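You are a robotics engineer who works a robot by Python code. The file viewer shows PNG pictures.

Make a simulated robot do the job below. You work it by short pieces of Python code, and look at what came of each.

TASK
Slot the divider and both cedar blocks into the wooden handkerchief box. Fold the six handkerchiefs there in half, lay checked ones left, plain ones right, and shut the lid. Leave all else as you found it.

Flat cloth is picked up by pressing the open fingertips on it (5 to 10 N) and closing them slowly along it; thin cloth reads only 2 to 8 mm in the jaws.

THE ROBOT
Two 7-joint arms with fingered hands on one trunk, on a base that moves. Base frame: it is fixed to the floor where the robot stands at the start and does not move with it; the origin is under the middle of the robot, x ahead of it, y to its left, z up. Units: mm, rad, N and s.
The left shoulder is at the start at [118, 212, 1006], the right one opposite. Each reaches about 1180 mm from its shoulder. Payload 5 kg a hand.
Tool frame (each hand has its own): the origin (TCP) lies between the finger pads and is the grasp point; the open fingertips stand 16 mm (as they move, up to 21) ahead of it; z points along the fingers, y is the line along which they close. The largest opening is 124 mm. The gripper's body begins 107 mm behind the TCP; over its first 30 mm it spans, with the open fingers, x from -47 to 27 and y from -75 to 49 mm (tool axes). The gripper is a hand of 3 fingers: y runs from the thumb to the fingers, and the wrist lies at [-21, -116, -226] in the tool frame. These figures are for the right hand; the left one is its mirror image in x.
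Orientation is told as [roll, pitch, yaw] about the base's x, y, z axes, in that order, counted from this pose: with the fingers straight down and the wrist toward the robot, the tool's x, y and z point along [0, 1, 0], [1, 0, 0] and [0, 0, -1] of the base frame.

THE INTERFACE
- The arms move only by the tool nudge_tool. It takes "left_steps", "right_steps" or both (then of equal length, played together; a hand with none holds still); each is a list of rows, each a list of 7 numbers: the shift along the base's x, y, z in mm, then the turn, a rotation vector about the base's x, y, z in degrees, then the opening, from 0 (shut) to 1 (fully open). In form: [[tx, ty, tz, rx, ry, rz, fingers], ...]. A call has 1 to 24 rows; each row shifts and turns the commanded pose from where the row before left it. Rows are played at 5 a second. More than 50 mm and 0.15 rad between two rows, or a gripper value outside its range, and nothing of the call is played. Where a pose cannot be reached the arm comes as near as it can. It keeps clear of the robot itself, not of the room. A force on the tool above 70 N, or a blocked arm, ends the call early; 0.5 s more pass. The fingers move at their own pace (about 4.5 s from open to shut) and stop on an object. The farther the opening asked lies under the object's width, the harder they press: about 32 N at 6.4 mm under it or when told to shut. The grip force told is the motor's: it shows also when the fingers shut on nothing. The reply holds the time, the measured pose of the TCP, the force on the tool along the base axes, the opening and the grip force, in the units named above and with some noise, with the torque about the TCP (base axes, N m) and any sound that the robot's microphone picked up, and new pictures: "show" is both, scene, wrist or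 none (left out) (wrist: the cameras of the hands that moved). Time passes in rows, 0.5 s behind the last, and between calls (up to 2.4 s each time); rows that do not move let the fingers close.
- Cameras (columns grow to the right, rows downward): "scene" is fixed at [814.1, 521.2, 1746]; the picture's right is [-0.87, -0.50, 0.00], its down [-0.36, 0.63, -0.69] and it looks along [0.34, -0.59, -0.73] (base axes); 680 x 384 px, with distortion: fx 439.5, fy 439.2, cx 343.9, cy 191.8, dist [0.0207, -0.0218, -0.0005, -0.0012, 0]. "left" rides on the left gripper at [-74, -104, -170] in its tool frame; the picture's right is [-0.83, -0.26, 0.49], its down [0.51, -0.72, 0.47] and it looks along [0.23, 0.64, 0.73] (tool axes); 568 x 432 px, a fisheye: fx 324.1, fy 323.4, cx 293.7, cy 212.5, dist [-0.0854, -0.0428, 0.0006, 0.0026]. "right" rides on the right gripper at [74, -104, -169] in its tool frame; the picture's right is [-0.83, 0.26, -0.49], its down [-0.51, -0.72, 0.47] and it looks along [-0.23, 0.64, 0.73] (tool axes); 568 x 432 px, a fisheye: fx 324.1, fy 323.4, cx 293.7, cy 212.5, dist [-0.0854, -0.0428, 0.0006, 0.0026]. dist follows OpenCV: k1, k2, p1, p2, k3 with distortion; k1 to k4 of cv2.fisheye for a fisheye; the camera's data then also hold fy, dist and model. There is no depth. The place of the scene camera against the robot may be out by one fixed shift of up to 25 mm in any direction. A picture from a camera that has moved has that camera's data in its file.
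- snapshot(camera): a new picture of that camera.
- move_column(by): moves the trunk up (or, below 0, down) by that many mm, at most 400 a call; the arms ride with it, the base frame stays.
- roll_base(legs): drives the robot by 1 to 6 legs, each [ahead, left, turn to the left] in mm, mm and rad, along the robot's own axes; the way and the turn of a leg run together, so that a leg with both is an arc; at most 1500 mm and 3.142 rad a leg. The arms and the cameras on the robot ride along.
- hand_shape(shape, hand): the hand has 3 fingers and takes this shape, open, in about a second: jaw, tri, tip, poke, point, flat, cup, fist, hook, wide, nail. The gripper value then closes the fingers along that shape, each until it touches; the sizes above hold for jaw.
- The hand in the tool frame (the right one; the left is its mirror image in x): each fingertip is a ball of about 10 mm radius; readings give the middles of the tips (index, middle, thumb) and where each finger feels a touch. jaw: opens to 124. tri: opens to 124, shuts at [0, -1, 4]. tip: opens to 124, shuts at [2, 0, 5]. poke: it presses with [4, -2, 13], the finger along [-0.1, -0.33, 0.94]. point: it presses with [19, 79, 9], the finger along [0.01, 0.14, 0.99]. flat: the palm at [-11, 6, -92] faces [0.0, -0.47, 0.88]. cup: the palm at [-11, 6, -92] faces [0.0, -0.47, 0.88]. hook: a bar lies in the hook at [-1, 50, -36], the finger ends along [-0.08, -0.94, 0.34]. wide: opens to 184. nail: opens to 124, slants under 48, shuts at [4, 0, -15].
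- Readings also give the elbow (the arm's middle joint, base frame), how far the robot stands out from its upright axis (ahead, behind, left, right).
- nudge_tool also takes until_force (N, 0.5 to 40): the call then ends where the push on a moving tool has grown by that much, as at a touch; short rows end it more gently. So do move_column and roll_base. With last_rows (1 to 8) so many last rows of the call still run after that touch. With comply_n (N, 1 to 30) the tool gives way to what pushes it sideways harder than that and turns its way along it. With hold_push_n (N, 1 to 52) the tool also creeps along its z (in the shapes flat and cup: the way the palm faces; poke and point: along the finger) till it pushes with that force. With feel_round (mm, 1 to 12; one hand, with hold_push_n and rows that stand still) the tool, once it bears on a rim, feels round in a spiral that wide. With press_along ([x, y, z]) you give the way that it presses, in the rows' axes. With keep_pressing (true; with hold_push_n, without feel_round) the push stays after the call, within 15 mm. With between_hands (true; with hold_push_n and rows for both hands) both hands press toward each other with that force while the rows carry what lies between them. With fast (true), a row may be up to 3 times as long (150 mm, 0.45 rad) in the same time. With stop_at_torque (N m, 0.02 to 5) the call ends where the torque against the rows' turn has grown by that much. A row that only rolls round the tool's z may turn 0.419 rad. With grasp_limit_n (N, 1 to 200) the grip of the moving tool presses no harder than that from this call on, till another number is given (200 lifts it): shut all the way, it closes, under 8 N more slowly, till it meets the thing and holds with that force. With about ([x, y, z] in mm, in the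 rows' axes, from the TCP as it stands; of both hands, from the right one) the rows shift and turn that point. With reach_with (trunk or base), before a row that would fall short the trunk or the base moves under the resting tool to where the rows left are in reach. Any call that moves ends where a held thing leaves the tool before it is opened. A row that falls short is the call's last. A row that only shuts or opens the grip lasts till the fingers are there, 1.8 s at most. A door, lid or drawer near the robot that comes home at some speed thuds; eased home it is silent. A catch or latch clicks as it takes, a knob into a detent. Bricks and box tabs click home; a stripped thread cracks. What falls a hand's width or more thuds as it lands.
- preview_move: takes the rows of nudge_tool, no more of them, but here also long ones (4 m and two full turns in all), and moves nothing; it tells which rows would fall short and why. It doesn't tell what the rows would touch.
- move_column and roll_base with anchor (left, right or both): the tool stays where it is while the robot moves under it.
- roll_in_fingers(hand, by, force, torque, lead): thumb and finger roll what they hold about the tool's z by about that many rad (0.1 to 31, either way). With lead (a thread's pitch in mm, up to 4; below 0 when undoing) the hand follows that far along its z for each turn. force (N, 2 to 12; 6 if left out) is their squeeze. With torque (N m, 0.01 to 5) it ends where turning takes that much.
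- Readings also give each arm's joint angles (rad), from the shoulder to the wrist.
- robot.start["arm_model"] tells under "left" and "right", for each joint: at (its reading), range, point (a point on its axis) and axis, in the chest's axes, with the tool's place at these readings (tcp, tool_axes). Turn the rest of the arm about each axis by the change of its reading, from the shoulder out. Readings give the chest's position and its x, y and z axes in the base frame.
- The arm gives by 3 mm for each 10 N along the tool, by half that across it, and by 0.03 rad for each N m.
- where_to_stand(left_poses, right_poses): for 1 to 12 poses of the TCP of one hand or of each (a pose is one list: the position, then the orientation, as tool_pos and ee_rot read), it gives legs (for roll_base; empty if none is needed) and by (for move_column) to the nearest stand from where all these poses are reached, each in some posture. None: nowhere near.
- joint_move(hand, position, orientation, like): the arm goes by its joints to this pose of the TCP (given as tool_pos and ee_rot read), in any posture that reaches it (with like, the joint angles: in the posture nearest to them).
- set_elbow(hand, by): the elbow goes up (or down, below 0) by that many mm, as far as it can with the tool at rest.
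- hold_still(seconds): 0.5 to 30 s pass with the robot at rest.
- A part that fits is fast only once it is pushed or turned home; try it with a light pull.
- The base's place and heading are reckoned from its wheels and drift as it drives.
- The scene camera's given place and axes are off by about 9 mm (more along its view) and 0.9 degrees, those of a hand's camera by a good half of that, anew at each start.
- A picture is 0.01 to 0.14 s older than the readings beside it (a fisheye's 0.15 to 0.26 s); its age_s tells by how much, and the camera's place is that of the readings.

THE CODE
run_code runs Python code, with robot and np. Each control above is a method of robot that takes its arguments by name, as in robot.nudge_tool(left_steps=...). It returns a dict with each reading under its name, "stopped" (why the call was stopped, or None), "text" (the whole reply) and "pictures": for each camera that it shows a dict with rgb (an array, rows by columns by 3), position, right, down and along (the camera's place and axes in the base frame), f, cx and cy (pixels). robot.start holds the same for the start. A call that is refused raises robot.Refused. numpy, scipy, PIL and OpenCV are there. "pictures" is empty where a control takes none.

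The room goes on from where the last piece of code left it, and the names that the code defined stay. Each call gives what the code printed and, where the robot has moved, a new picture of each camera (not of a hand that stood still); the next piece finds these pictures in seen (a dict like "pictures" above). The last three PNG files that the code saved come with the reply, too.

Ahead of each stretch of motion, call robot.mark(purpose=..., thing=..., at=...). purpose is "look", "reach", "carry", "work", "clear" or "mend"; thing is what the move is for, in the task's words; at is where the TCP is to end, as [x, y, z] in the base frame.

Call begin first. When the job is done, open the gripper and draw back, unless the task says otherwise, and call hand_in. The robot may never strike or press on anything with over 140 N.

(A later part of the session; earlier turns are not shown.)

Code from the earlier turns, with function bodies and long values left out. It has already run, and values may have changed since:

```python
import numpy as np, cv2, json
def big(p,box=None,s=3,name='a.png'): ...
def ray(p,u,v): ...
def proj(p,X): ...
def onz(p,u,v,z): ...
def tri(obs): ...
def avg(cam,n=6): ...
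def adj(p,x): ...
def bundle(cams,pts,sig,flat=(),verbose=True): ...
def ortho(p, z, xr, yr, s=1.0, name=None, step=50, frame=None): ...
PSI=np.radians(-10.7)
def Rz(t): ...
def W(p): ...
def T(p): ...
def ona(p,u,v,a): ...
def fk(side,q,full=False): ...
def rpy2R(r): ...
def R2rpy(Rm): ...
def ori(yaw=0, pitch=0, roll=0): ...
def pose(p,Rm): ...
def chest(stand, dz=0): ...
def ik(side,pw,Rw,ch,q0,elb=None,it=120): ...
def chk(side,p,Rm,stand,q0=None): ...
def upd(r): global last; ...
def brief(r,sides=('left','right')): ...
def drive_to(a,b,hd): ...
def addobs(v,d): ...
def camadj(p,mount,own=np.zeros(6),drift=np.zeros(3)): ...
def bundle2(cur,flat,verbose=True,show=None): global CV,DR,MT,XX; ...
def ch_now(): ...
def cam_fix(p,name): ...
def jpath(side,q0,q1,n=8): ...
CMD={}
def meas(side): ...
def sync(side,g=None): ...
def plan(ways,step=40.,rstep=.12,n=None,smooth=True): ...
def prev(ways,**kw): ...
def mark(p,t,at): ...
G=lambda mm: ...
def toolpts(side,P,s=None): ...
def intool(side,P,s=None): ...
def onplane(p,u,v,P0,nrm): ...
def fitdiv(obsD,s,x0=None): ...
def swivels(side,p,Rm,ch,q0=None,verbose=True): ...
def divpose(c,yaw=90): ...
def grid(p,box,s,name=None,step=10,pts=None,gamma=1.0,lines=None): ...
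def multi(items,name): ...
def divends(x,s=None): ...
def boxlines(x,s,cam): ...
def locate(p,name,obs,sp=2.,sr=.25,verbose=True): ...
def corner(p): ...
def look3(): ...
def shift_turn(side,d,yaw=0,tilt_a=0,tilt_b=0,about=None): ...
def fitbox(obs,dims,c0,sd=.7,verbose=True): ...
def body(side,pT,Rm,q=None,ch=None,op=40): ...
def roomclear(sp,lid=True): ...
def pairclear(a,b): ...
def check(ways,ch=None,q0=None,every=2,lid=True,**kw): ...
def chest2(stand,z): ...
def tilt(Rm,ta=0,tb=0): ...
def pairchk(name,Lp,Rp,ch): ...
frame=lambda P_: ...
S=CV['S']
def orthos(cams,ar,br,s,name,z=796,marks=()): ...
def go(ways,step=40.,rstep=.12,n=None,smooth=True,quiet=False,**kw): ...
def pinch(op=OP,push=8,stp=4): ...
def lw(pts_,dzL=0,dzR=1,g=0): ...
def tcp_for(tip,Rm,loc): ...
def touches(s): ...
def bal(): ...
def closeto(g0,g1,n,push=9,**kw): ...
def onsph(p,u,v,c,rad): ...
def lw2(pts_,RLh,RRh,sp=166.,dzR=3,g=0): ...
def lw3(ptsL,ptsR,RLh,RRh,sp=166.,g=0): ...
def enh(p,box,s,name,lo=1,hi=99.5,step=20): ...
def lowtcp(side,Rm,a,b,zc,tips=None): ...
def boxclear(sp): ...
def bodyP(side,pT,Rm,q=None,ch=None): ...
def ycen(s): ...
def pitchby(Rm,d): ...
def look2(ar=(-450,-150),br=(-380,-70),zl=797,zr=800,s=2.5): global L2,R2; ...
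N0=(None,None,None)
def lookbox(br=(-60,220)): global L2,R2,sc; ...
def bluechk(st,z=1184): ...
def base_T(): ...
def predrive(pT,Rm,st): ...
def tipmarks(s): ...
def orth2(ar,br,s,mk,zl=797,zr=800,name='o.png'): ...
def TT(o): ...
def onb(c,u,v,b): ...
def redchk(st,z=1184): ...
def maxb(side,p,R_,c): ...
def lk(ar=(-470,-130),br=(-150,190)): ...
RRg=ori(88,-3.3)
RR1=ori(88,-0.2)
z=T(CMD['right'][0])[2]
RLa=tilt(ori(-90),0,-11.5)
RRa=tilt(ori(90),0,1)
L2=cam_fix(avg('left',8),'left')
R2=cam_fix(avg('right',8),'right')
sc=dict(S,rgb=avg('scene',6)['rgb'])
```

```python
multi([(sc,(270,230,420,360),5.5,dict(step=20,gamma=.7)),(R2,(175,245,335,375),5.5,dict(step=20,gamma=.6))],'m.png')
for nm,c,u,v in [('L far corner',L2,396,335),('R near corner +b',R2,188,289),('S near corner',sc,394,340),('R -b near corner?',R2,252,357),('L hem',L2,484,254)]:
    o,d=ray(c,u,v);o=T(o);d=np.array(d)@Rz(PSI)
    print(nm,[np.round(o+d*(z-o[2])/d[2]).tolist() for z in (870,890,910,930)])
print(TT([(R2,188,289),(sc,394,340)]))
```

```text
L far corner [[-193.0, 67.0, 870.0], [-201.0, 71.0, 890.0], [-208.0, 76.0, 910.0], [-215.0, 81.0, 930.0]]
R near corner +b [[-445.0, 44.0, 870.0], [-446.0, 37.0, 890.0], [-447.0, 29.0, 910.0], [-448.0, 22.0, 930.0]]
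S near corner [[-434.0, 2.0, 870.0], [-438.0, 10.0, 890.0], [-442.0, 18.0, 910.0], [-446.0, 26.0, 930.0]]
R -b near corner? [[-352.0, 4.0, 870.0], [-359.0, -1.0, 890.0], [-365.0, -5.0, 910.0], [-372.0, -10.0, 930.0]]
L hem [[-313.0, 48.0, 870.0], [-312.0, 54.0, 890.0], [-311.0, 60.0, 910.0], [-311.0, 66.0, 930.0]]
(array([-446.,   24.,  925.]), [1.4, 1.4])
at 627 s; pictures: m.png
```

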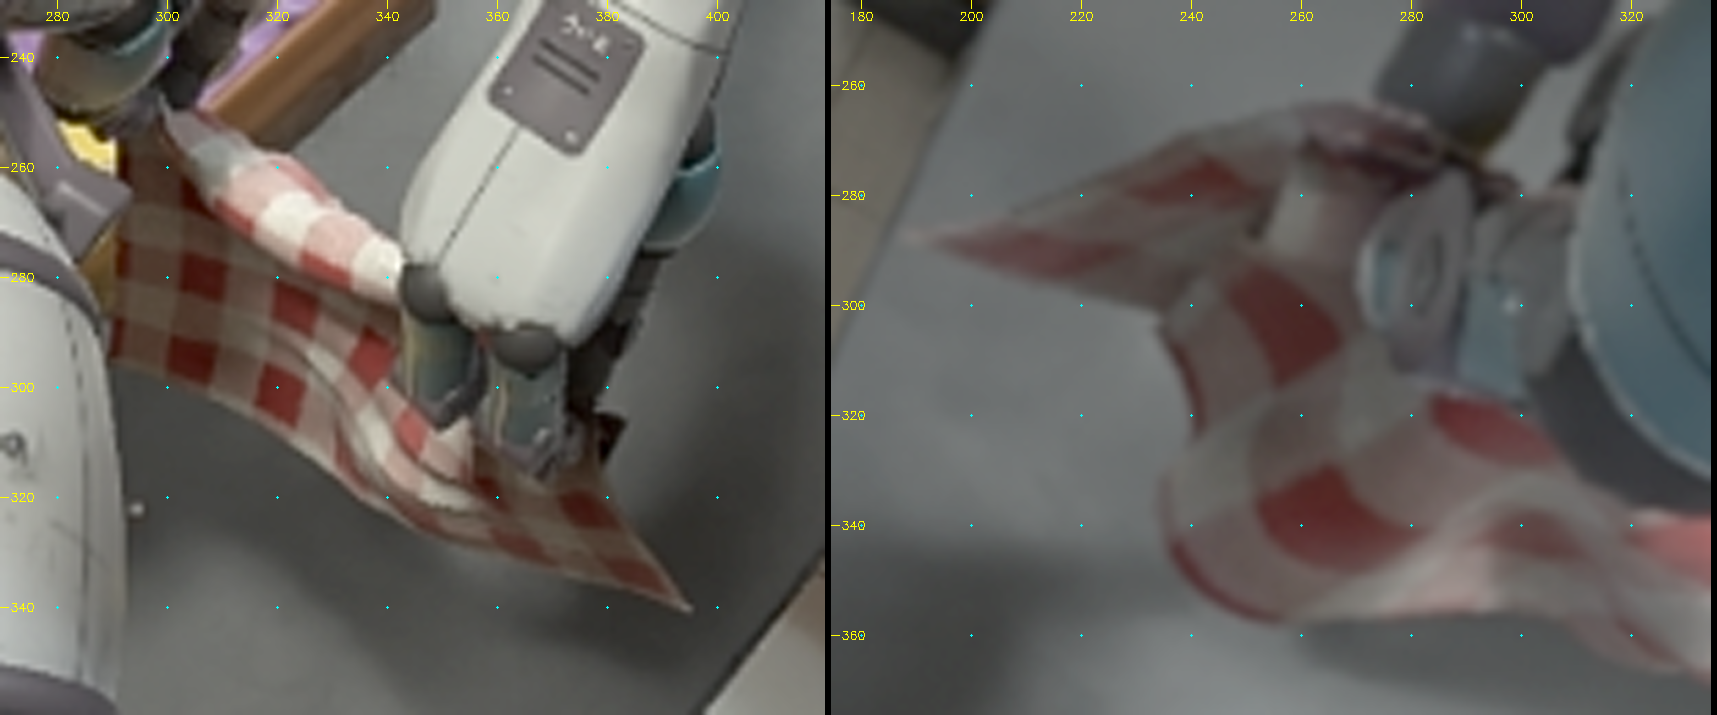

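```python
mark('carry','red checked handkerchief',[120,35,1005])
ways={'left':[([-130,36,1038],None,0),([60,42,1038],None,0),([121,42,1030],None,0)],'right':[([-333,36,1036],None,0),([-145,42,1036],None,0),([-84,42,1028],None,0)]}
prev(ways,30)
check(ways,30,3)
```

```text
Traceback (most recent call last):
  File "code259", line 3, in <module>
    prev(ways,30)
    ~~~~^^^^^^^^^
TypeError: prev() takes 1 positional argument but 2 were given
at 627 s; pictures: none, as the robot has not moved
```

```python
print(prev(ways,step=30))
print(check(ways,step=30,every=3))
```

```text
13 rows; every row is in reach
left fingertips at the last pose, as now bent (base frame): [[1447.0, 80.0, 1025.0], [1469.0, 75.0, 1030.0], [1458.0, 96.0, 1028.0]]
right fingertips at the last pose, as now bent (base frame): [[1247.0, 140.0, 1025.0], [1270.0, 124.0, 1023.0], [1251.0, 116.0, 1026.0]]
{'stopped': None, 'text': 'every row is in reach\nleft fingertips at the last pose, as now bent (base frame): [[1447.0, 80.0, 1025.0], [1469.0, 75.0, 1030.0], [1458.0, 96.0, 1028.0]]\nright fingertips at the last pose, as now bent (base frame): [[1247.0, 140.0, 1025.0], [1270.0, 124.0, 1023.0], [1251.0, 116.0, 1026.0]]', 'every row is in reach': '', 'left fingertips at the last pose, as now bent (base frame)': [[1447.0, 80.0, 1025.0], [1469.0, 75.0, 1030.0], [1458.0, 96.0, 1028.0]], 'right fingertips at the last pose, as now bent (base frame)': [[1247.0, 140.0, 1025.0], [1270.0, 124.0, 1023.0], [1251.0, 116.0, 1026.0]], 'pictures': {}}
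0 (77, 11, 7) l e0 elb[-543, 413, 1169] {'left': (22, 17)} | r e0 elb[-203, -477, 1114] {}
3 (81, 11, 7) l e0 elb[-478, 393, 1136] {} | r e0 elb[-203, -488, 1114] {}
6 (82, 11, 7) l e0 elb[-407, 358, 1111] {} | r e0 elb[-204, -492, 1113] {}
9 (75, 14, 7) l e0 elb[-346, 315, 1103] {} | r e0 elb[-203, -484, 1115] {}
12 (60, 14, 7) l e0 elb[-302, 276, 1104] {'lid': (33, 0)} | r e0 elb[-203, -470, 1116] {}
None
at 627 s; pictures: scene
```

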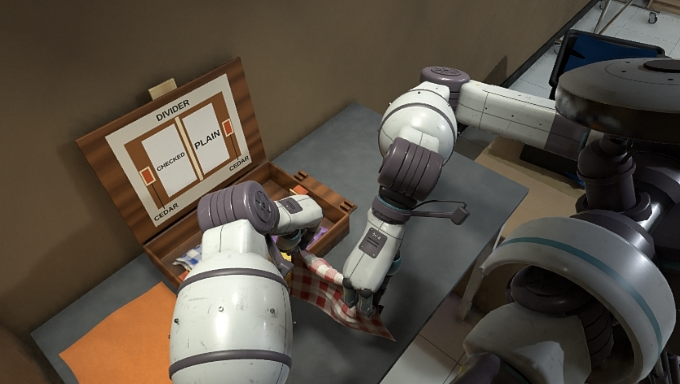

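```python
r=go(ways,step=26)
bal()
lookbox()
```

```text
t 631.0 stopped: None
  l T [ 122.5   41.2 1029.4] rpy [ 11.6  -0.4 -89.8] F [-0.8  0.   0.4] open 6.7 grip 7.2 elb [-304.  279. 1110.] q [1.85, 0.92, -0.93, 1.31, 1.82, -1.49, -1.18]
  r T [ -82.8   42.2 1028.1] rpy [ 1.1 -0.2 90.1] F [ 1.  -0.6  0.4] open 2.9 grip 7.5 elb [-203. -470. 1115.] q [1.97, -0.04, -1.21, 1.42, 1.54, -1.28, -0.26]
   | left joints allow a turn about the tool's z of: [1.92, -1.396]
   | right joints allow a turn about the tool's z of: [2.094, -1.396]
left F [-0.7 -0.  -0.6] load centre y nan [False, False, False] open 6.7  [[-8.3, 9.4, 4.2], [15.5, 9.5, 3.8], [0.1, -9.3, 1.7]]
right F [-1.  -0.6 -0.4] load centre y nan [False, False, False] open 2.9  [[8.9, 12.6, 3.8], [-15.6, 1.3, 4.9], [0.5, -10.8, 1.6]]
at 631 s; pictures: scene, right, left, m.png, o.png
```

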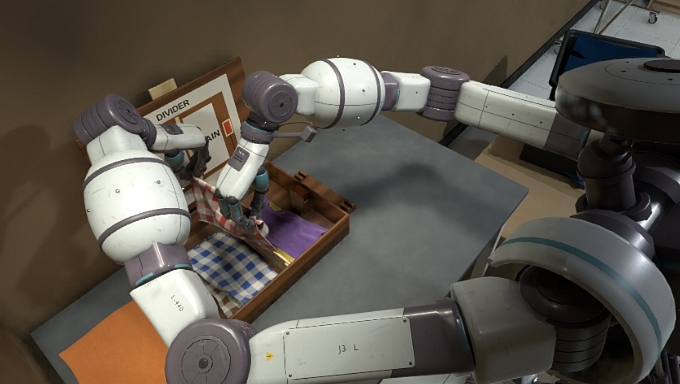

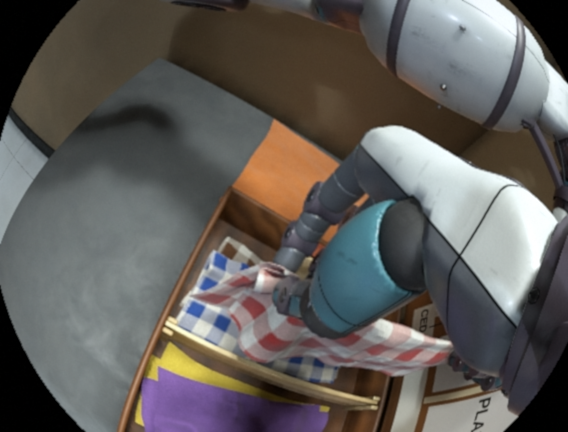

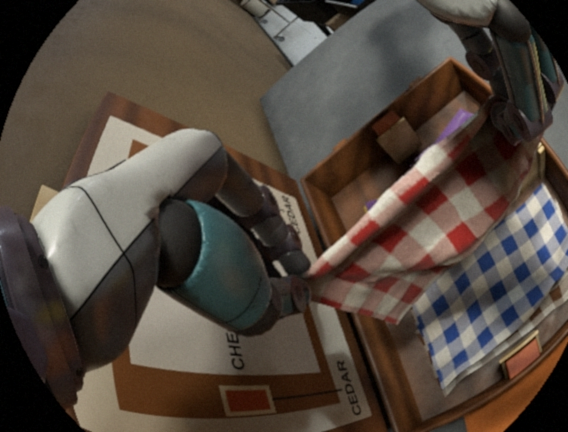

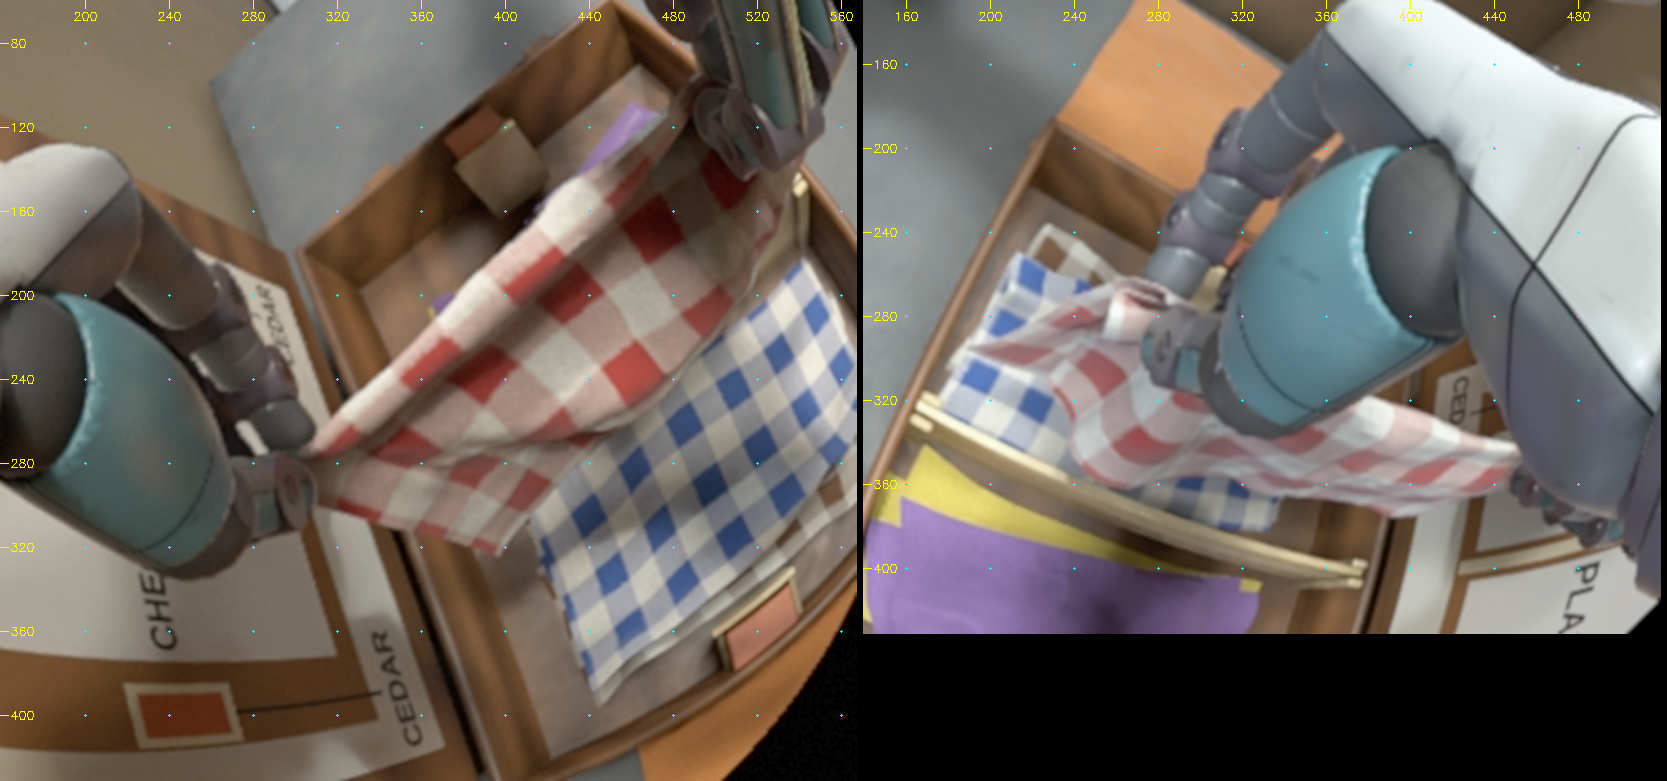

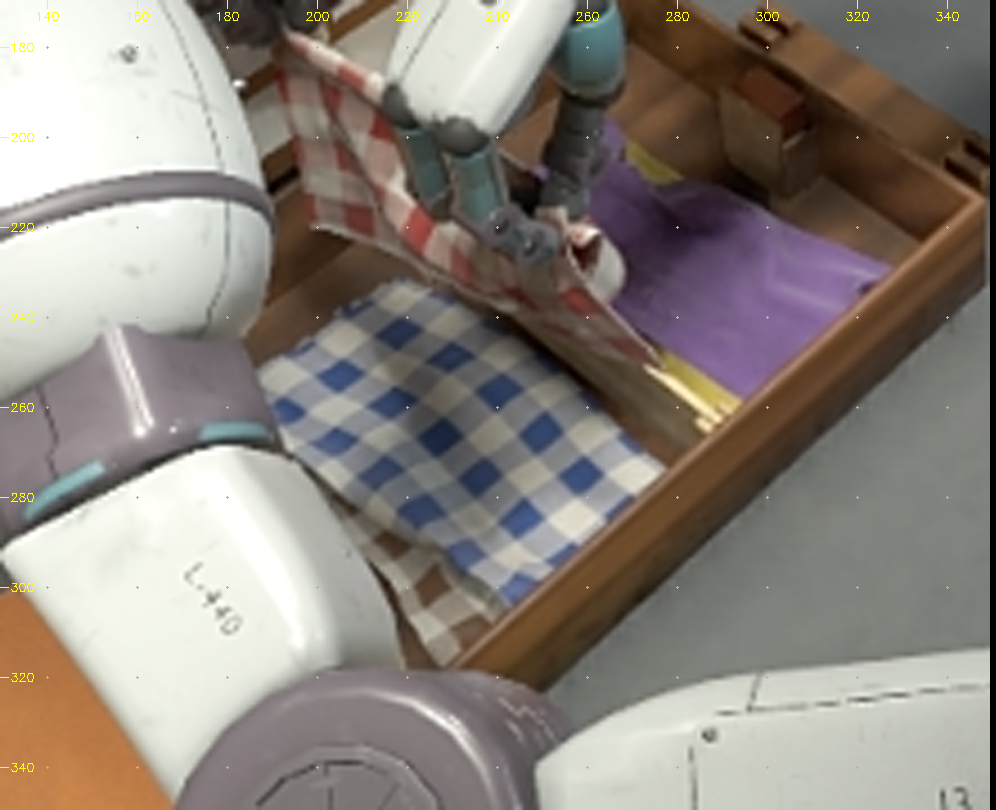

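```python
print('far lower',TT([(L2,397,323),(sc,198,219)]))
print('near lower',TT([(R2,189,295),(sc,277,250)]))
for nm,c,u,v in [('L far corner',L2,397,323),('R upper far corner',R2,385,374),('R upper near belly',R2,252,360),('R upper near corner',R2,228,306)]:
    o,d=ray(c,u,v);o=T(o);d=np.array(d)@Rz(PSI)
    print(nm,[np.round(o+d*(z-o[2])/d[2]).tolist() for z in (880,900,920,940)])
multi([(sc,(180,160,300,270),7,dict(step=10,gamma=.7)),(R2,(175,245,305,375),6,dict(step=20,gamma=.7))],'m.png')
```

```text
far lower (array([115.,  71., 886.]), [0.9, 0.9])
near lower (array([-133.,   29.,  936.]), [2.0, 2.0])
L far corner [[117.0, 68.0, 880.0], [110.0, 73.0, 900.0], [104.0, 79.0, 920.0], [97.0, 84.0, 940.0]]
R upper far corner [[141.0, 49.0, 880.0], [123.0, 42.0, 900.0], [105.0, 35.0, 920.0], [87.0, 28.0, 940.0]]
R upper near belly [[-44.0, 10.0, 880.0], [-51.0, 6.0, 900.0], [-58.0, 1.0, 920.0], [-64.0, -3.0, 940.0]]
R upper near corner [[-89.0, 56.0, 880.0], [-93.0, 49.0, 900.0], [-97.0, 42.0, 920.0], [-101.0, 34.0, 940.0]]
at 631 s; pictures: m.png
```

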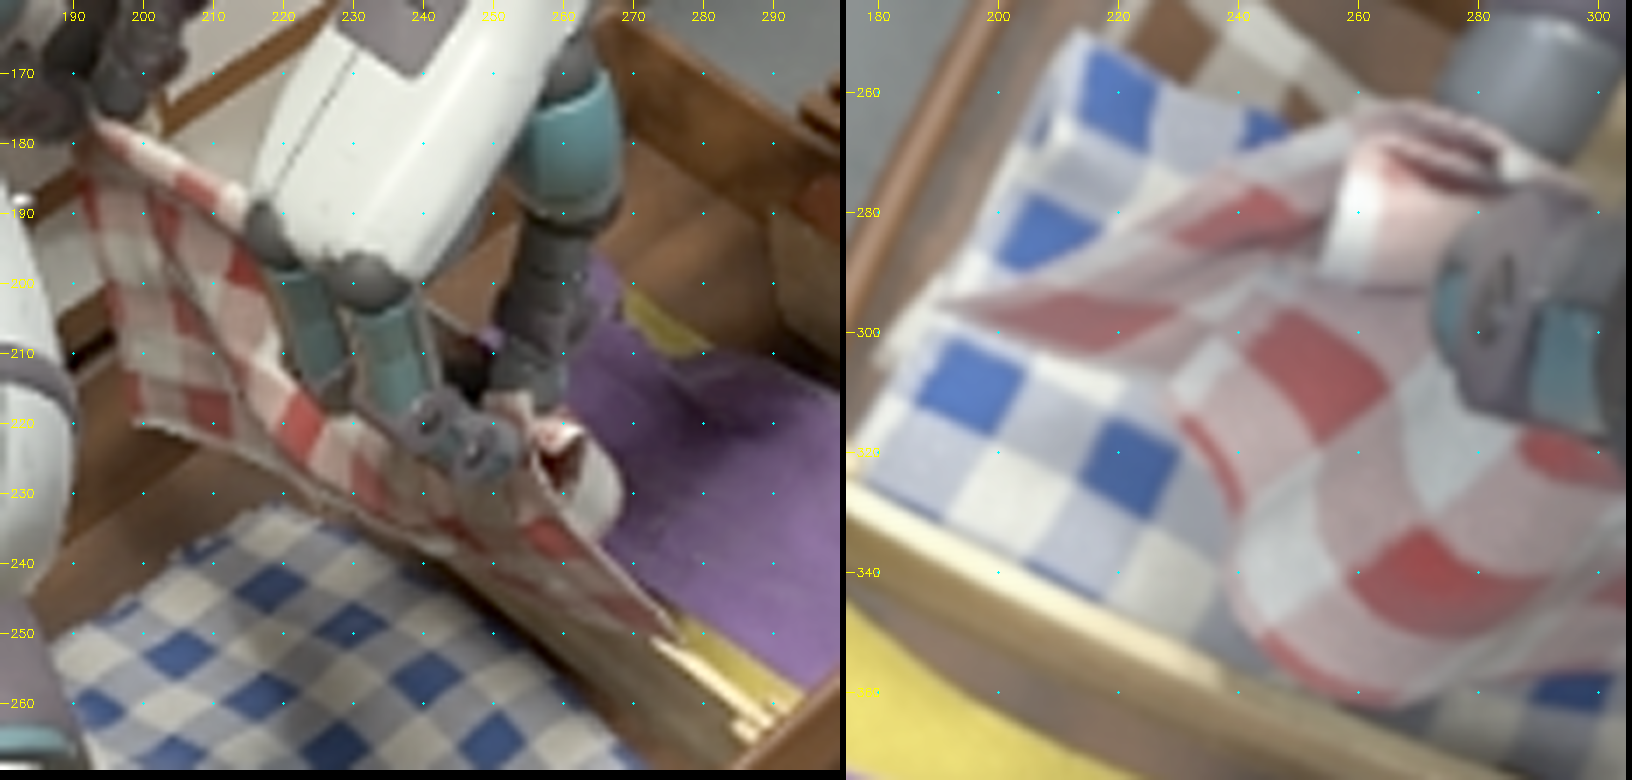

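```python
def pairway(Lp,Rp,tas,dist=205.):
    wl=[];wr=[]
    for (a,b,z),(br,zr),ta in zip(Lp,Rp,tas):
        da=np.sqrt(dist**2-(b-br)**2-(z-zr+3)**2)
        wl.append(([a,b,z],tilt(RLa,ta),0));wr.append(([a-da,br,zr],tilt(RRa,ta),0))
    return {'left':wl,'right':wr}
Lp=[(123,56,1003),(124,56,968),(125,-6,963),(125,-5,952),(123,38,947),(121,60,928),(118,85,900),(116,103,872),(114,115,850),(113,120,840)]
Rp=[(56,998),(56,950),(18,944),(19,938),(22,928),(29,916),(44,900),(70,875),(98,852),(112,843)]
tas=[0,0,0,0,0,0,-1,-3,-4,-4]
wall=pairway(Lp,Rp,tas)
for wl,wr in zip(wall['left'],wall['right']): print(np.round(wl[0]),np.round(wr[0]),boxclear(body('left',wl[0],wl[1],op=6)),boxclear(body('right',wr[0],wr[1],op=6)))
_=prev(wall,step=16);check(wall,step=16,every=3)
mark('carry','red checked handkerchief',[113,120,840])
r=go({s:wall[s][:6] for s in wall},step=16)
lookbox()
```

```text
[ 123   56 1003] [-82.  56. 998.] {} {}
[124  56 968] [-80.  56. 950.] {} {}
[125  -6 963] [-77.  18. 944.] {} {}
[125  -5 952] [-78.  19. 938.] {} {}
[123  38 947] [-80.  22. 928.] {} {}
[121  60 928] [-81.  29. 916.] {} {}
[118  85 900] [-83.  44. 900.] {} {}
[116 103 872] [-86.  70. 875.] {'back': (13, 0)} {}
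[114 115 850] [-90.  98. 852.] {} {}
[113 120 840] [-92. 112. 843.] {'lwall': (13, 5), 'back': (15, 1)} {}
28 rows; every row is in reach
left fingertips at the last pose, as now bent (base frame): [[1453.0, 157.0, 835.0], [1475.0, 154.0, 841.0], [1464.0, 174.0, 837.0]]
right fingertips at the last pose, as now bent (base frame): [[1252.0, 210.0, 839.0], [1275.0, 194.0, 838.0], [1256.0, 187.0, 842.0]]
0 (62, 14, 7) l e0 elb[-307, 281, 1108] {'lid': (32, 0)} | r e0 elb[-203, -464, 1111] {}
3 (66, 14, 7) l e0 elb[-312, 284, 1098] {'lid': (28, 0)} | r e0 elb[-206, -460, 1093] {}
6 (74, 14, 7) l e0 elb[-315, 285, 1088] {'lid': (25, 0)} | r e0 elb[-210, -462, 1074] {}
9 (69, 14, 7) l e0 elb[-302, 270, 1083] {'lid': (24, 0)} | r e0 elb[-211, -493, 1068] {}
12 (73, 14, 7) l e0 elb[-304, 271, 1077] {'lid': (22, 0)} | r e0 elb[-213, -497, 1061] {}
15 (101, 14, 7) l e0 elb[-319, 286, 1077] {'lid': (24, 0)} | r e0 elb[-214, -494, 1055] {}
18 (104, 14, 7) l e0 elb[-332, 295, 1068] {'lid': (25, 10)} | r e0 elb[-215, -481, 1050] {}
21 (97, 14, 7) l e0 elb[-342, 300, 1057] {'lid': (24, 0)} | r e0 elb[-217, -455, 1046] {}
24 (83, 14, 7) l e0 elb[-348, 302, 1048] {'lid': (25, 1)} | r e0 elb[-221, -423, 1041] {}
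27 (70, 14, 7) l e0 elb[-351, 303, 1043] {'lid': (25, 1)} | r e0 elb[-226, -400, 1037] {}
t 635.1 stopped: None
  l T [122.6  59.6 927. ] rpy [ 11.7  -0.5 -89.8] F [-2.1 -0.3  0.4] open 6.7 grip 7.6 elb [-323.  289. 1073.] q [1.71, 0.95, -0.95, 1.3, 1.82, -1.38, -1.3]
  r T [-80.8  29.5 916.3] rpy [ 1.1 -0.2 90.2] F [2.  0.2 0.5] open 2.9 grip 7.2 elb [-208. -500. 1088.] q [1.93, 0.03, -1.4, 1.45, 1.56, -1.09, -0.31]
   | left joints allow a turn about the tool's z of: [1.92, -1.571]
   | right joints allow a turn about the tool's z of: [2.269, -1.571]
at 636 s; pictures: scene, right, left, m.png, o.png
```

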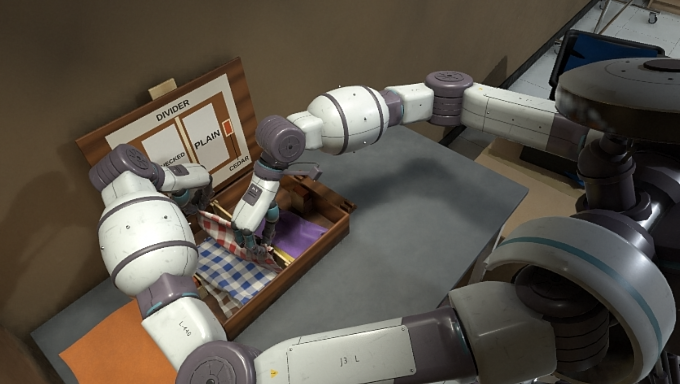

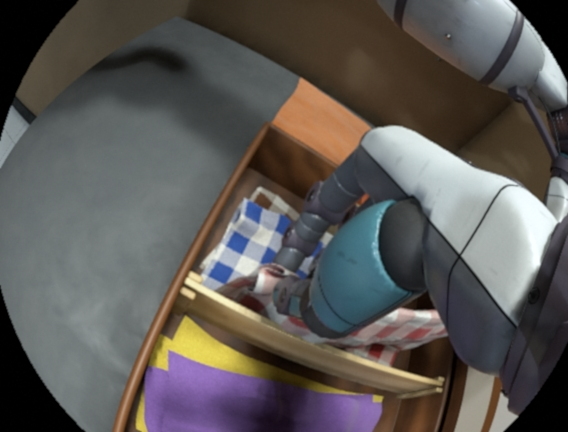

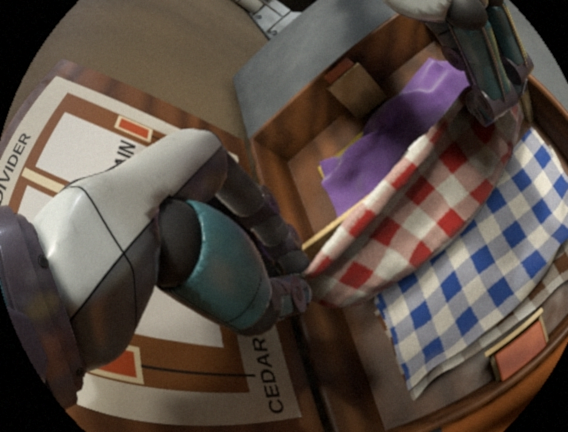

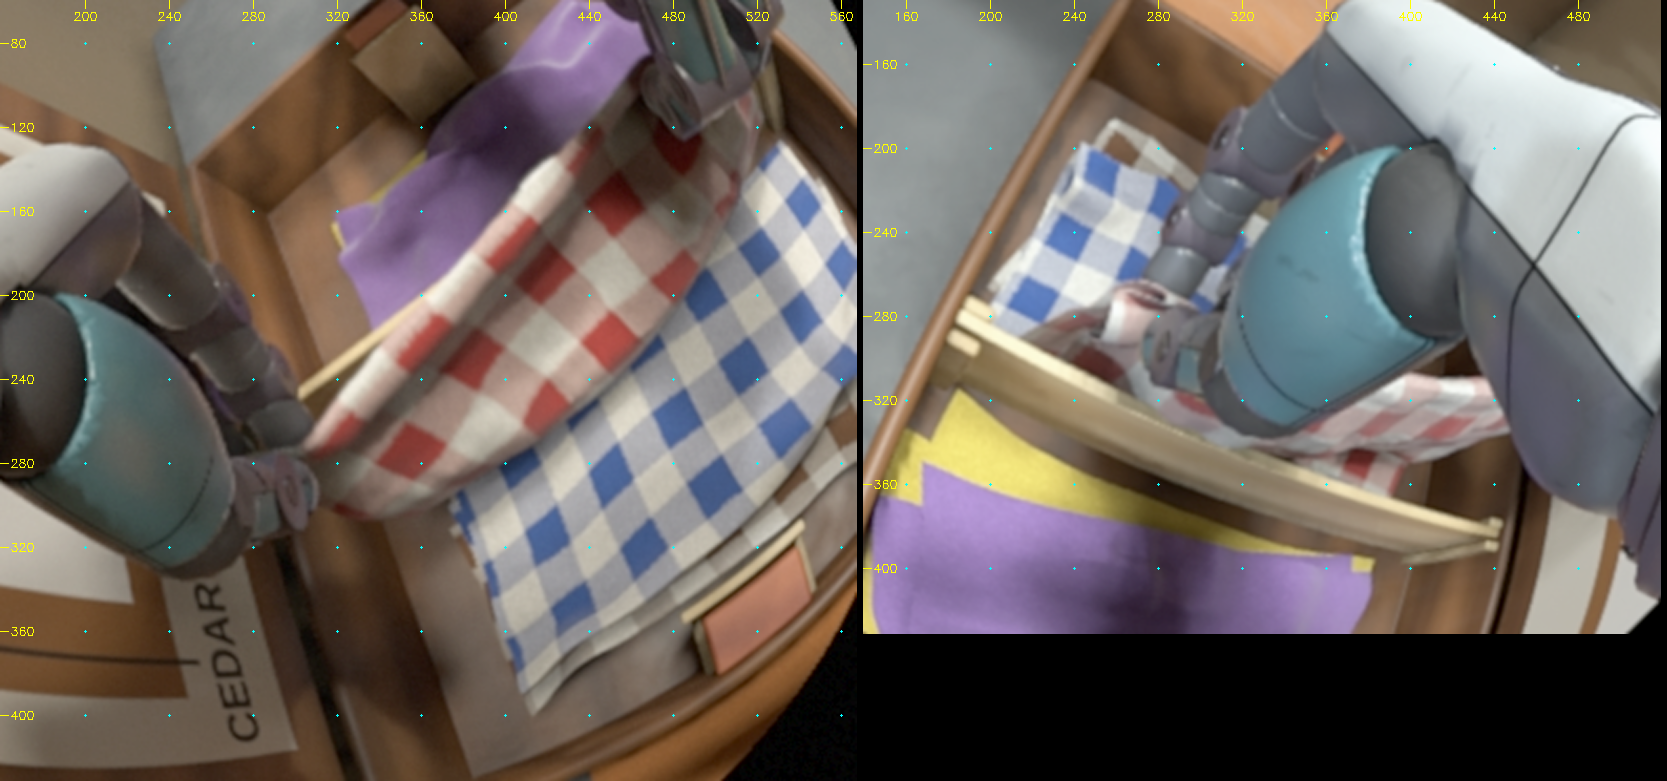

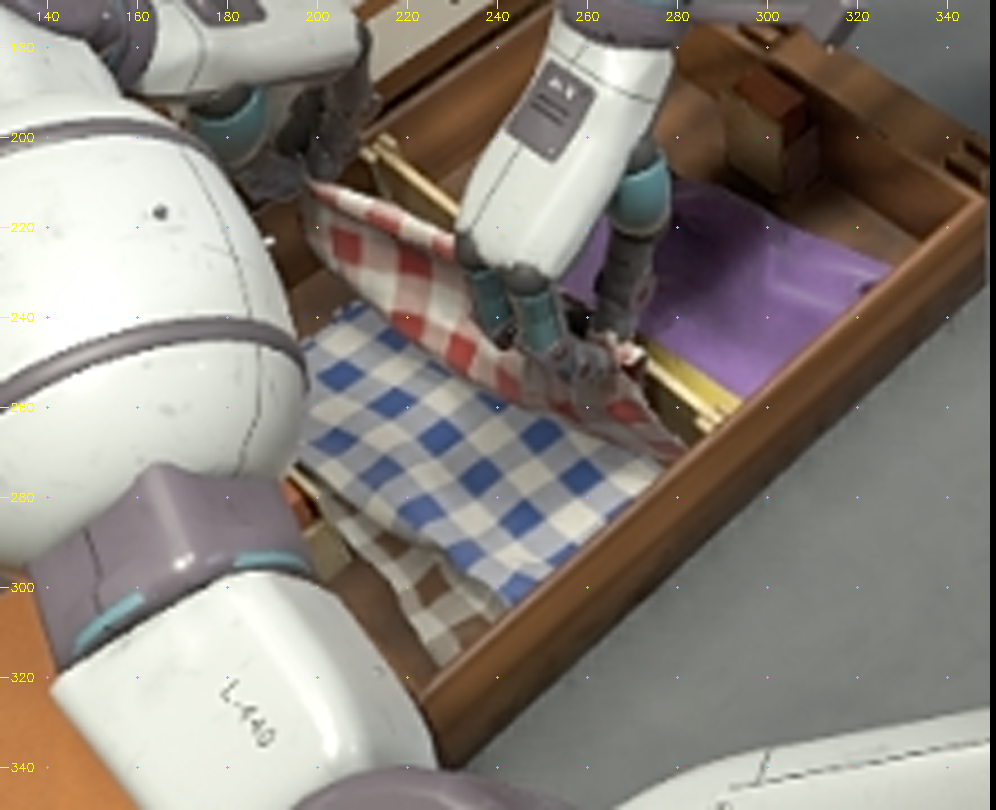

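```python
wall=pairway(Lp,Rp,tas,202.)
r=go({s:wall[s][6:] for s in wall},step=13)
bal()
lookbox()
```

```text
t 638.9 stopped: None
  l T [113.7 119.7 840.6] rpy [ 11.9  -4.3 -89.8] F [-0.6 -0.1  0.5] open 6.7 grip 7.4 elb [-353.  302. 1040.] q [1.56, 0.98, -0.89, 1.2, 1.91, -1.33, -1.5]
  r T [-88.6 112.3 843.1] rpy [ 1.2  3.6 90.2] F [ 0.4 -0.3  0.8] open 2.9 grip 7.3 elb [-214. -405. 1082.] q [1.92, -0.16, -1.53, 1.23, 1.55, -1.02, -0.32]
   | left joints allow a turn about the tool's z of: [1.745, -1.396]
   | right joints allow a turn about the tool's z of: [1.745, -0.698]
left F [-0.5  0.1 -0.6] load centre y nan [False, False, False] open 6.7  [[-8.3, 9.4, 4.2], [15.5, 9.5, 3.8], [-0.1, -8.9, 2.3]]
right F [-0.4 -0.4 -0.8] load centre y nan [False, False, False] open 2.9  [[8.9, 12.6, 3.8], [-15.8, 1.0, 4.9], [1.7, -8.6, 2.0]]
at 639 s; pictures: scene, right, left, m.png, o.png
```

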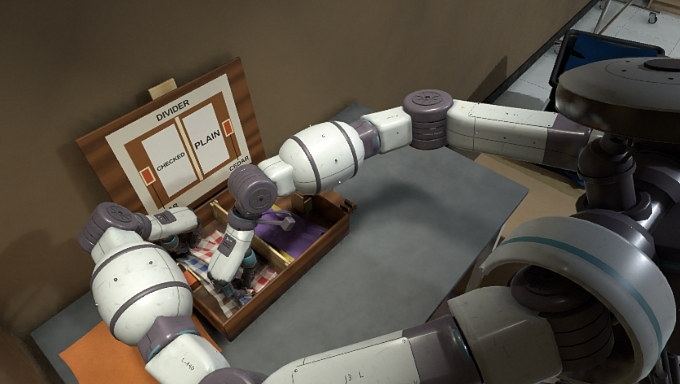

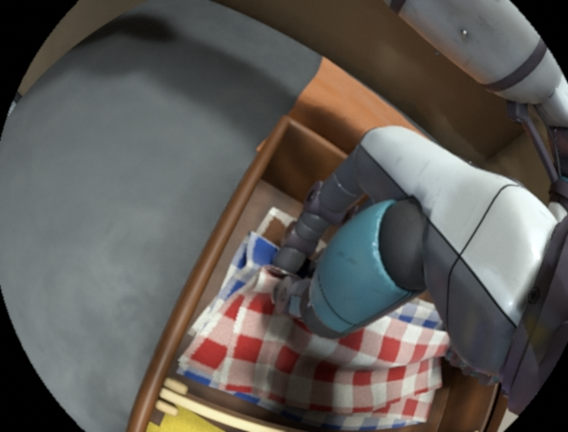

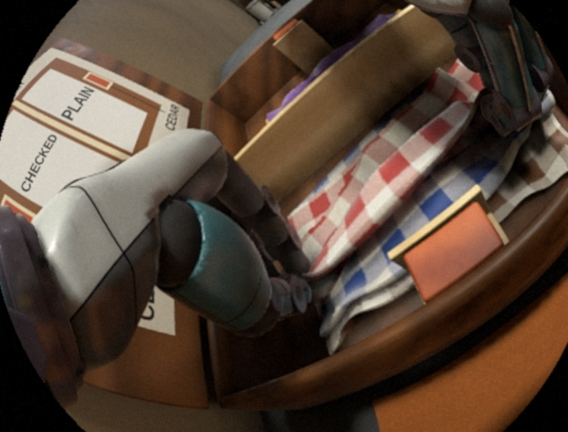

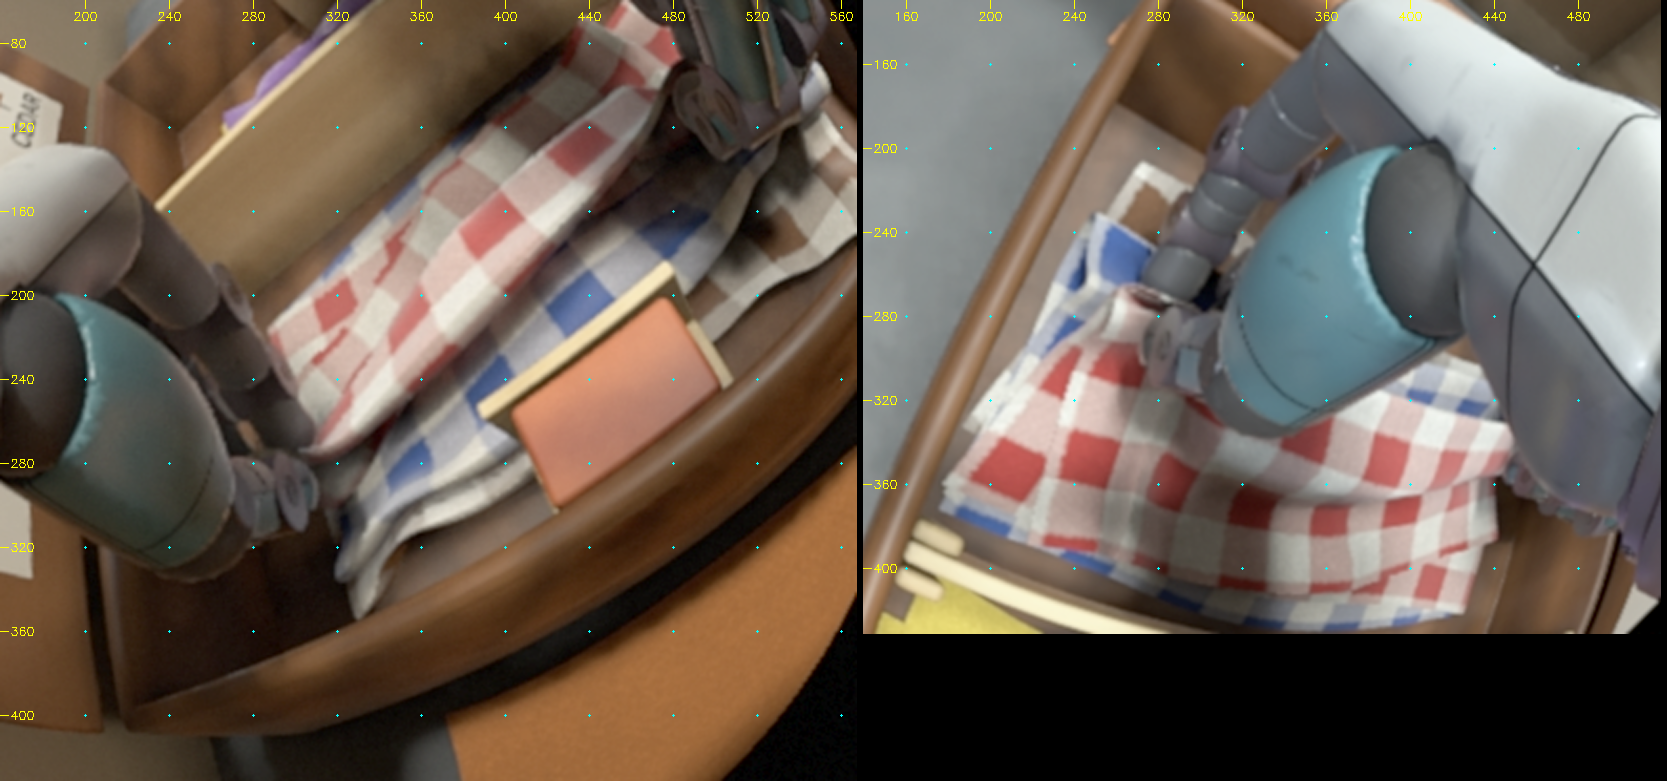

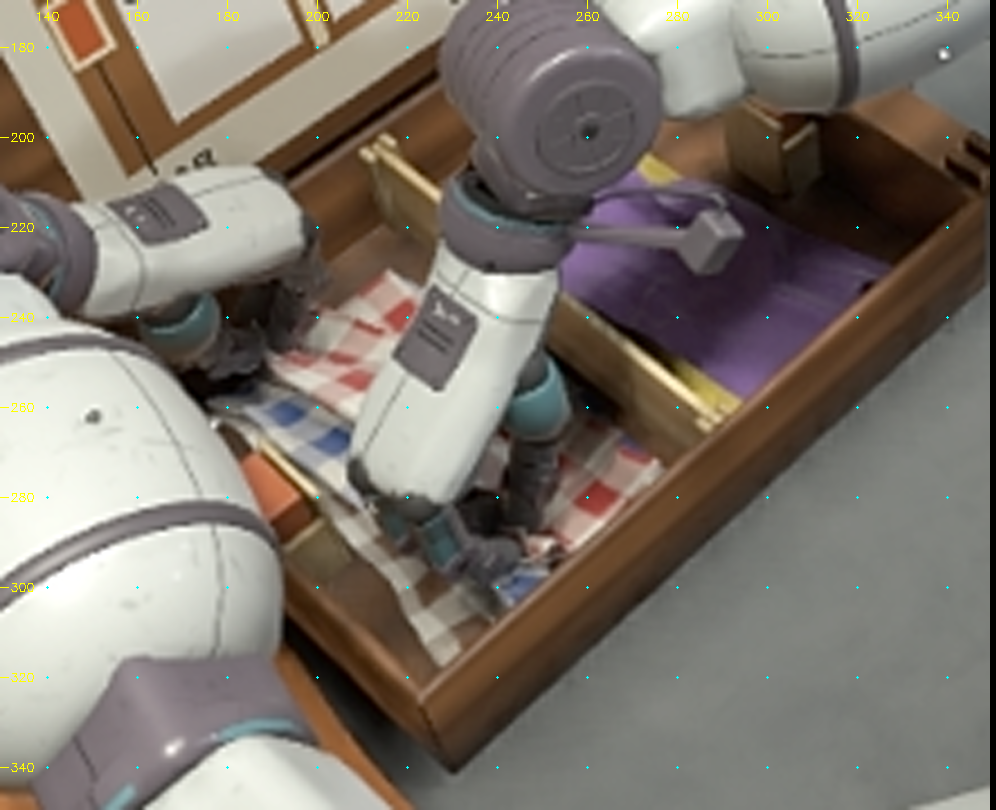

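```python
orthos([R2,L2],(-160,160),(-30,200),3.2,'o.png',z=811)
for nm,u,v in [('lower near',178,358),('upper near',218,388),('lower far',426,421),('upper far',442,387)]:
    print(nm,[T(onz(R2,u,v,z)).round().tolist() for z in (808,816,824)])
```

```text
lower near [[-133.0, 32.0, 808.0], [-134.0, 32.0, 816.0], [-135.0, 31.0, 824.0]]
upper near [[-101.0, 24.0, 808.0], [-103.0, 24.0, 816.0], [-105.0, 24.0, 824.0]]
lower far [[115.0, 36.0, 808.0], [105.0, 35.0, 816.0], [95.0, 34.0, 824.0]]
upper far [[128.0, 79.0, 808.0], [117.0, 77.0, 816.0], [107.0, 75.0, 824.0]]
at 639 s; pictures: o.png
```

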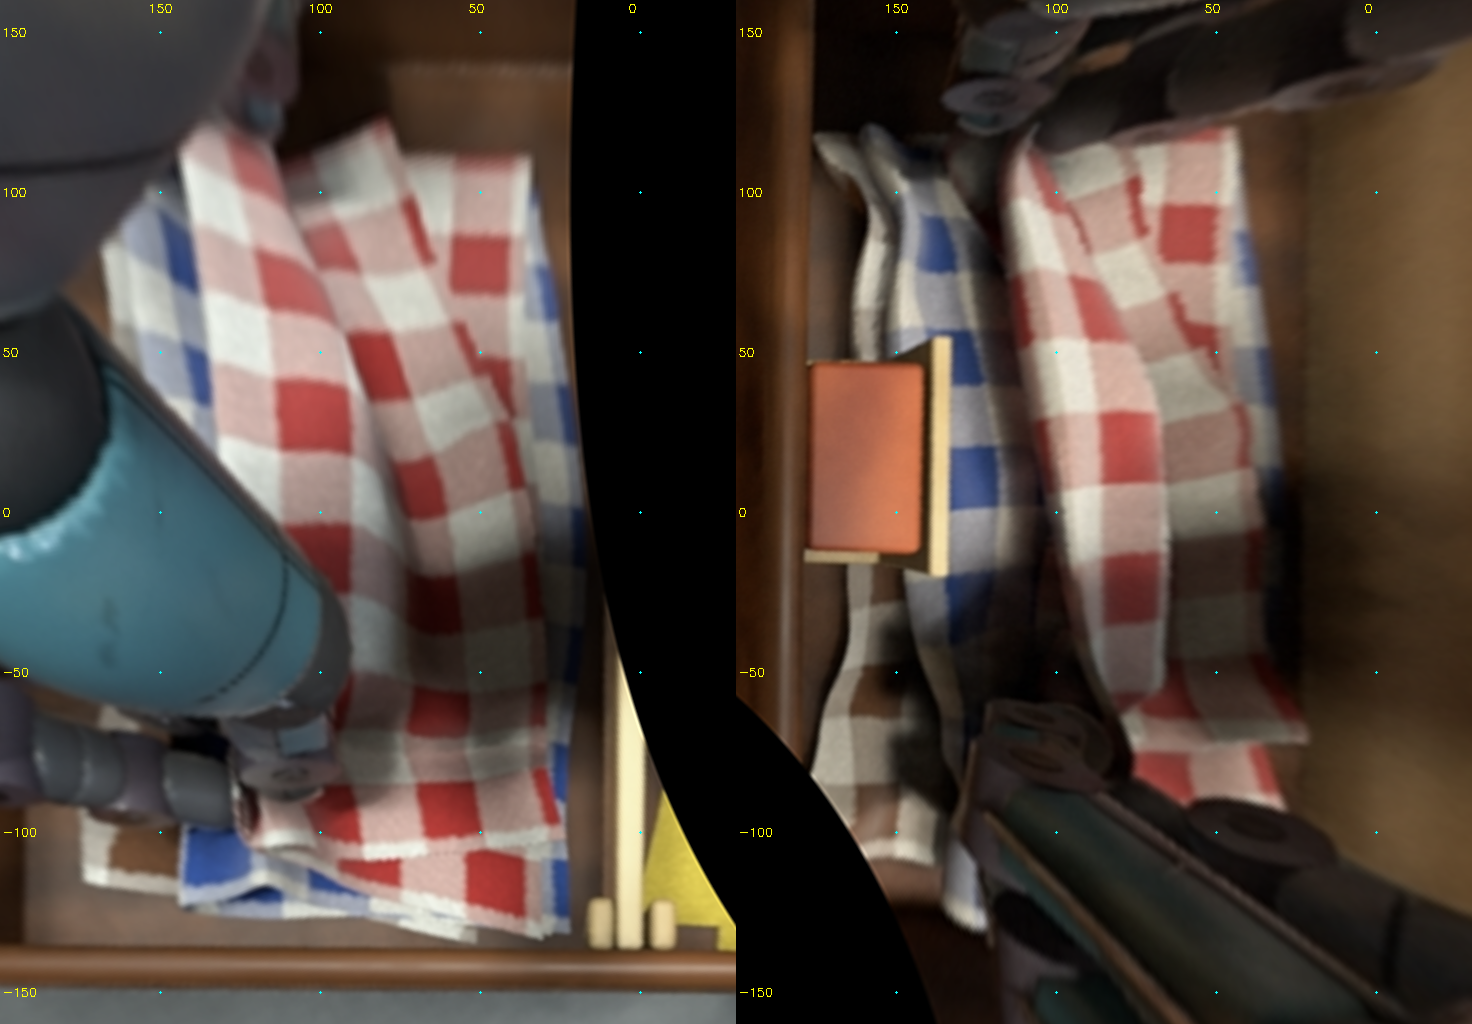

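```python
def pairway2(Rp,Lp,tas,dist=202.):
    wl=[];wr=[]
    for (b,z),(ar,br,zr),ta in zip(Lp,Rp,tas):
        da=np.sqrt(dist**2-(b-br)**2-(z-zr+3)**2)
        wl.append(([ar+da,b,z],tilt(RLa,ta),0));wr.append(([ar,br,zr],tilt(RRa,ta),0))
    return {'left':wl,'right':wr}
Lp=[(88,882),(45,920),(24,922),(26,906),(56,893),(86,870),(108,850),(120,838)]
Rp=[(-88,95,856),(-86,74,874),(-85,70,877),(-86,70,876),(-88,79,869),(-90,95,856),(-91,108,847),(-91,115,842)]
w2=pairway2(Rp,Lp,[-4,-4,-4,-4,-3,-3,-4,-4])
for wl,wr in zip(w2['left'],w2['right']): print(np.round(wl[0]),np.round(wr[0]),boxclear(body('left',wl[0],wl[1],op=6)),boxclear(body('right',wr[0],wr[1],op=6)))
check(w2,step=14,every=3)
mark('mend','red checked handkerchief',[110,120,838])
r=go({s:w2[s][:4] for s in w2},step=14)
lookbox()
```

```text
[112.  88. 882.] [-88  95 856] {} {}
[108.  45. 920.] [-86  74 874] {} {}
[106.  24. 922.] [-85  70 877] {} {}
[108.  26. 906.] [-86  70 876] {} {}
[111.  56. 893.] [-88  79 869] {} {}
[111.  86. 870.] [-90  95 856] {} {}
[111. 108. 850.] [-91 108 847] {} {}
[111. 120. 838.] [-91 115 842] {'lwall': (12, 5)} {}
0 (72, 14, 7) l e0 elb[-350, 301, 1043] {'lid': (26, 1)} | r e0 elb[-213, -409, 1085] {}
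3 (78, 14, 7) l e0 elb[-345, 301, 1052] {'lid': (29, 0)} | r e0 elb[-210, -423, 1090] {}
6 (81, 14, 7) l e0 elb[-340, 298, 1059] {'lid': (33, 10)} | r e0 elb[-208, -437, 1096] {}
9 (70, 11, 8) l e0 elb[-334, 294, 1060] {'lid': (38, 10)} | r e0 elb[-206, -447, 1100] {}
12 (60, 11, 7) l e0 elb[-333, 290, 1054] {'lid': (34, 10)} | r e0 elb[-206, -448, 1100] {}
15 (70, 14, 7) l e0 elb[-338, 295, 1054] {'lid': (31, 10)} | r e0 elb[-207, -444, 1093] {}
18 (72, 14, 7) l e0 elb[-346, 300, 1049] {'lid': (30, 10)} | r e0 elb[-210, -427, 1087] {}
21 (69, 14, 7) l e0 elb[-351, 302, 1042] {'lid': (28, 1)} | r e0 elb[-213, -410, 1086] {}
23 (67, 14, 7) l e0 elb[-353, 303, 1039] {'lid': (27, 1)} | r e0 elb[-214, -402, 1083] {}
t 642.0 stopped: None
  l T [109.3  25.4 905.7] rpy [ 11.6  -4.6 -89.9] F [-0.6  0.1  0. ] open 6.7 grip 7.7 elb [-333.  292. 1055.] q [1.65, 0.96, -0.93, 1.37, 1.86, -1.3, -1.27]
  r T [-85.6  70.1 875.8] rpy [ 1.1  3.6 90.2] F [ 0.4 -0.1  0.9] open 2.9 grip 7.5 elb [-206. -449. 1099.] q [1.96, -0.07, -1.51, 1.34, 1.58, -1.05, -0.3]
   | left joints allow a turn about the tool's z of: [1.92, -0.873]
   | right joints allow a turn about the tool's z of: [1.745, -1.047]
at 642 s; pictures: scene, right, left, m.png, o.png
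```

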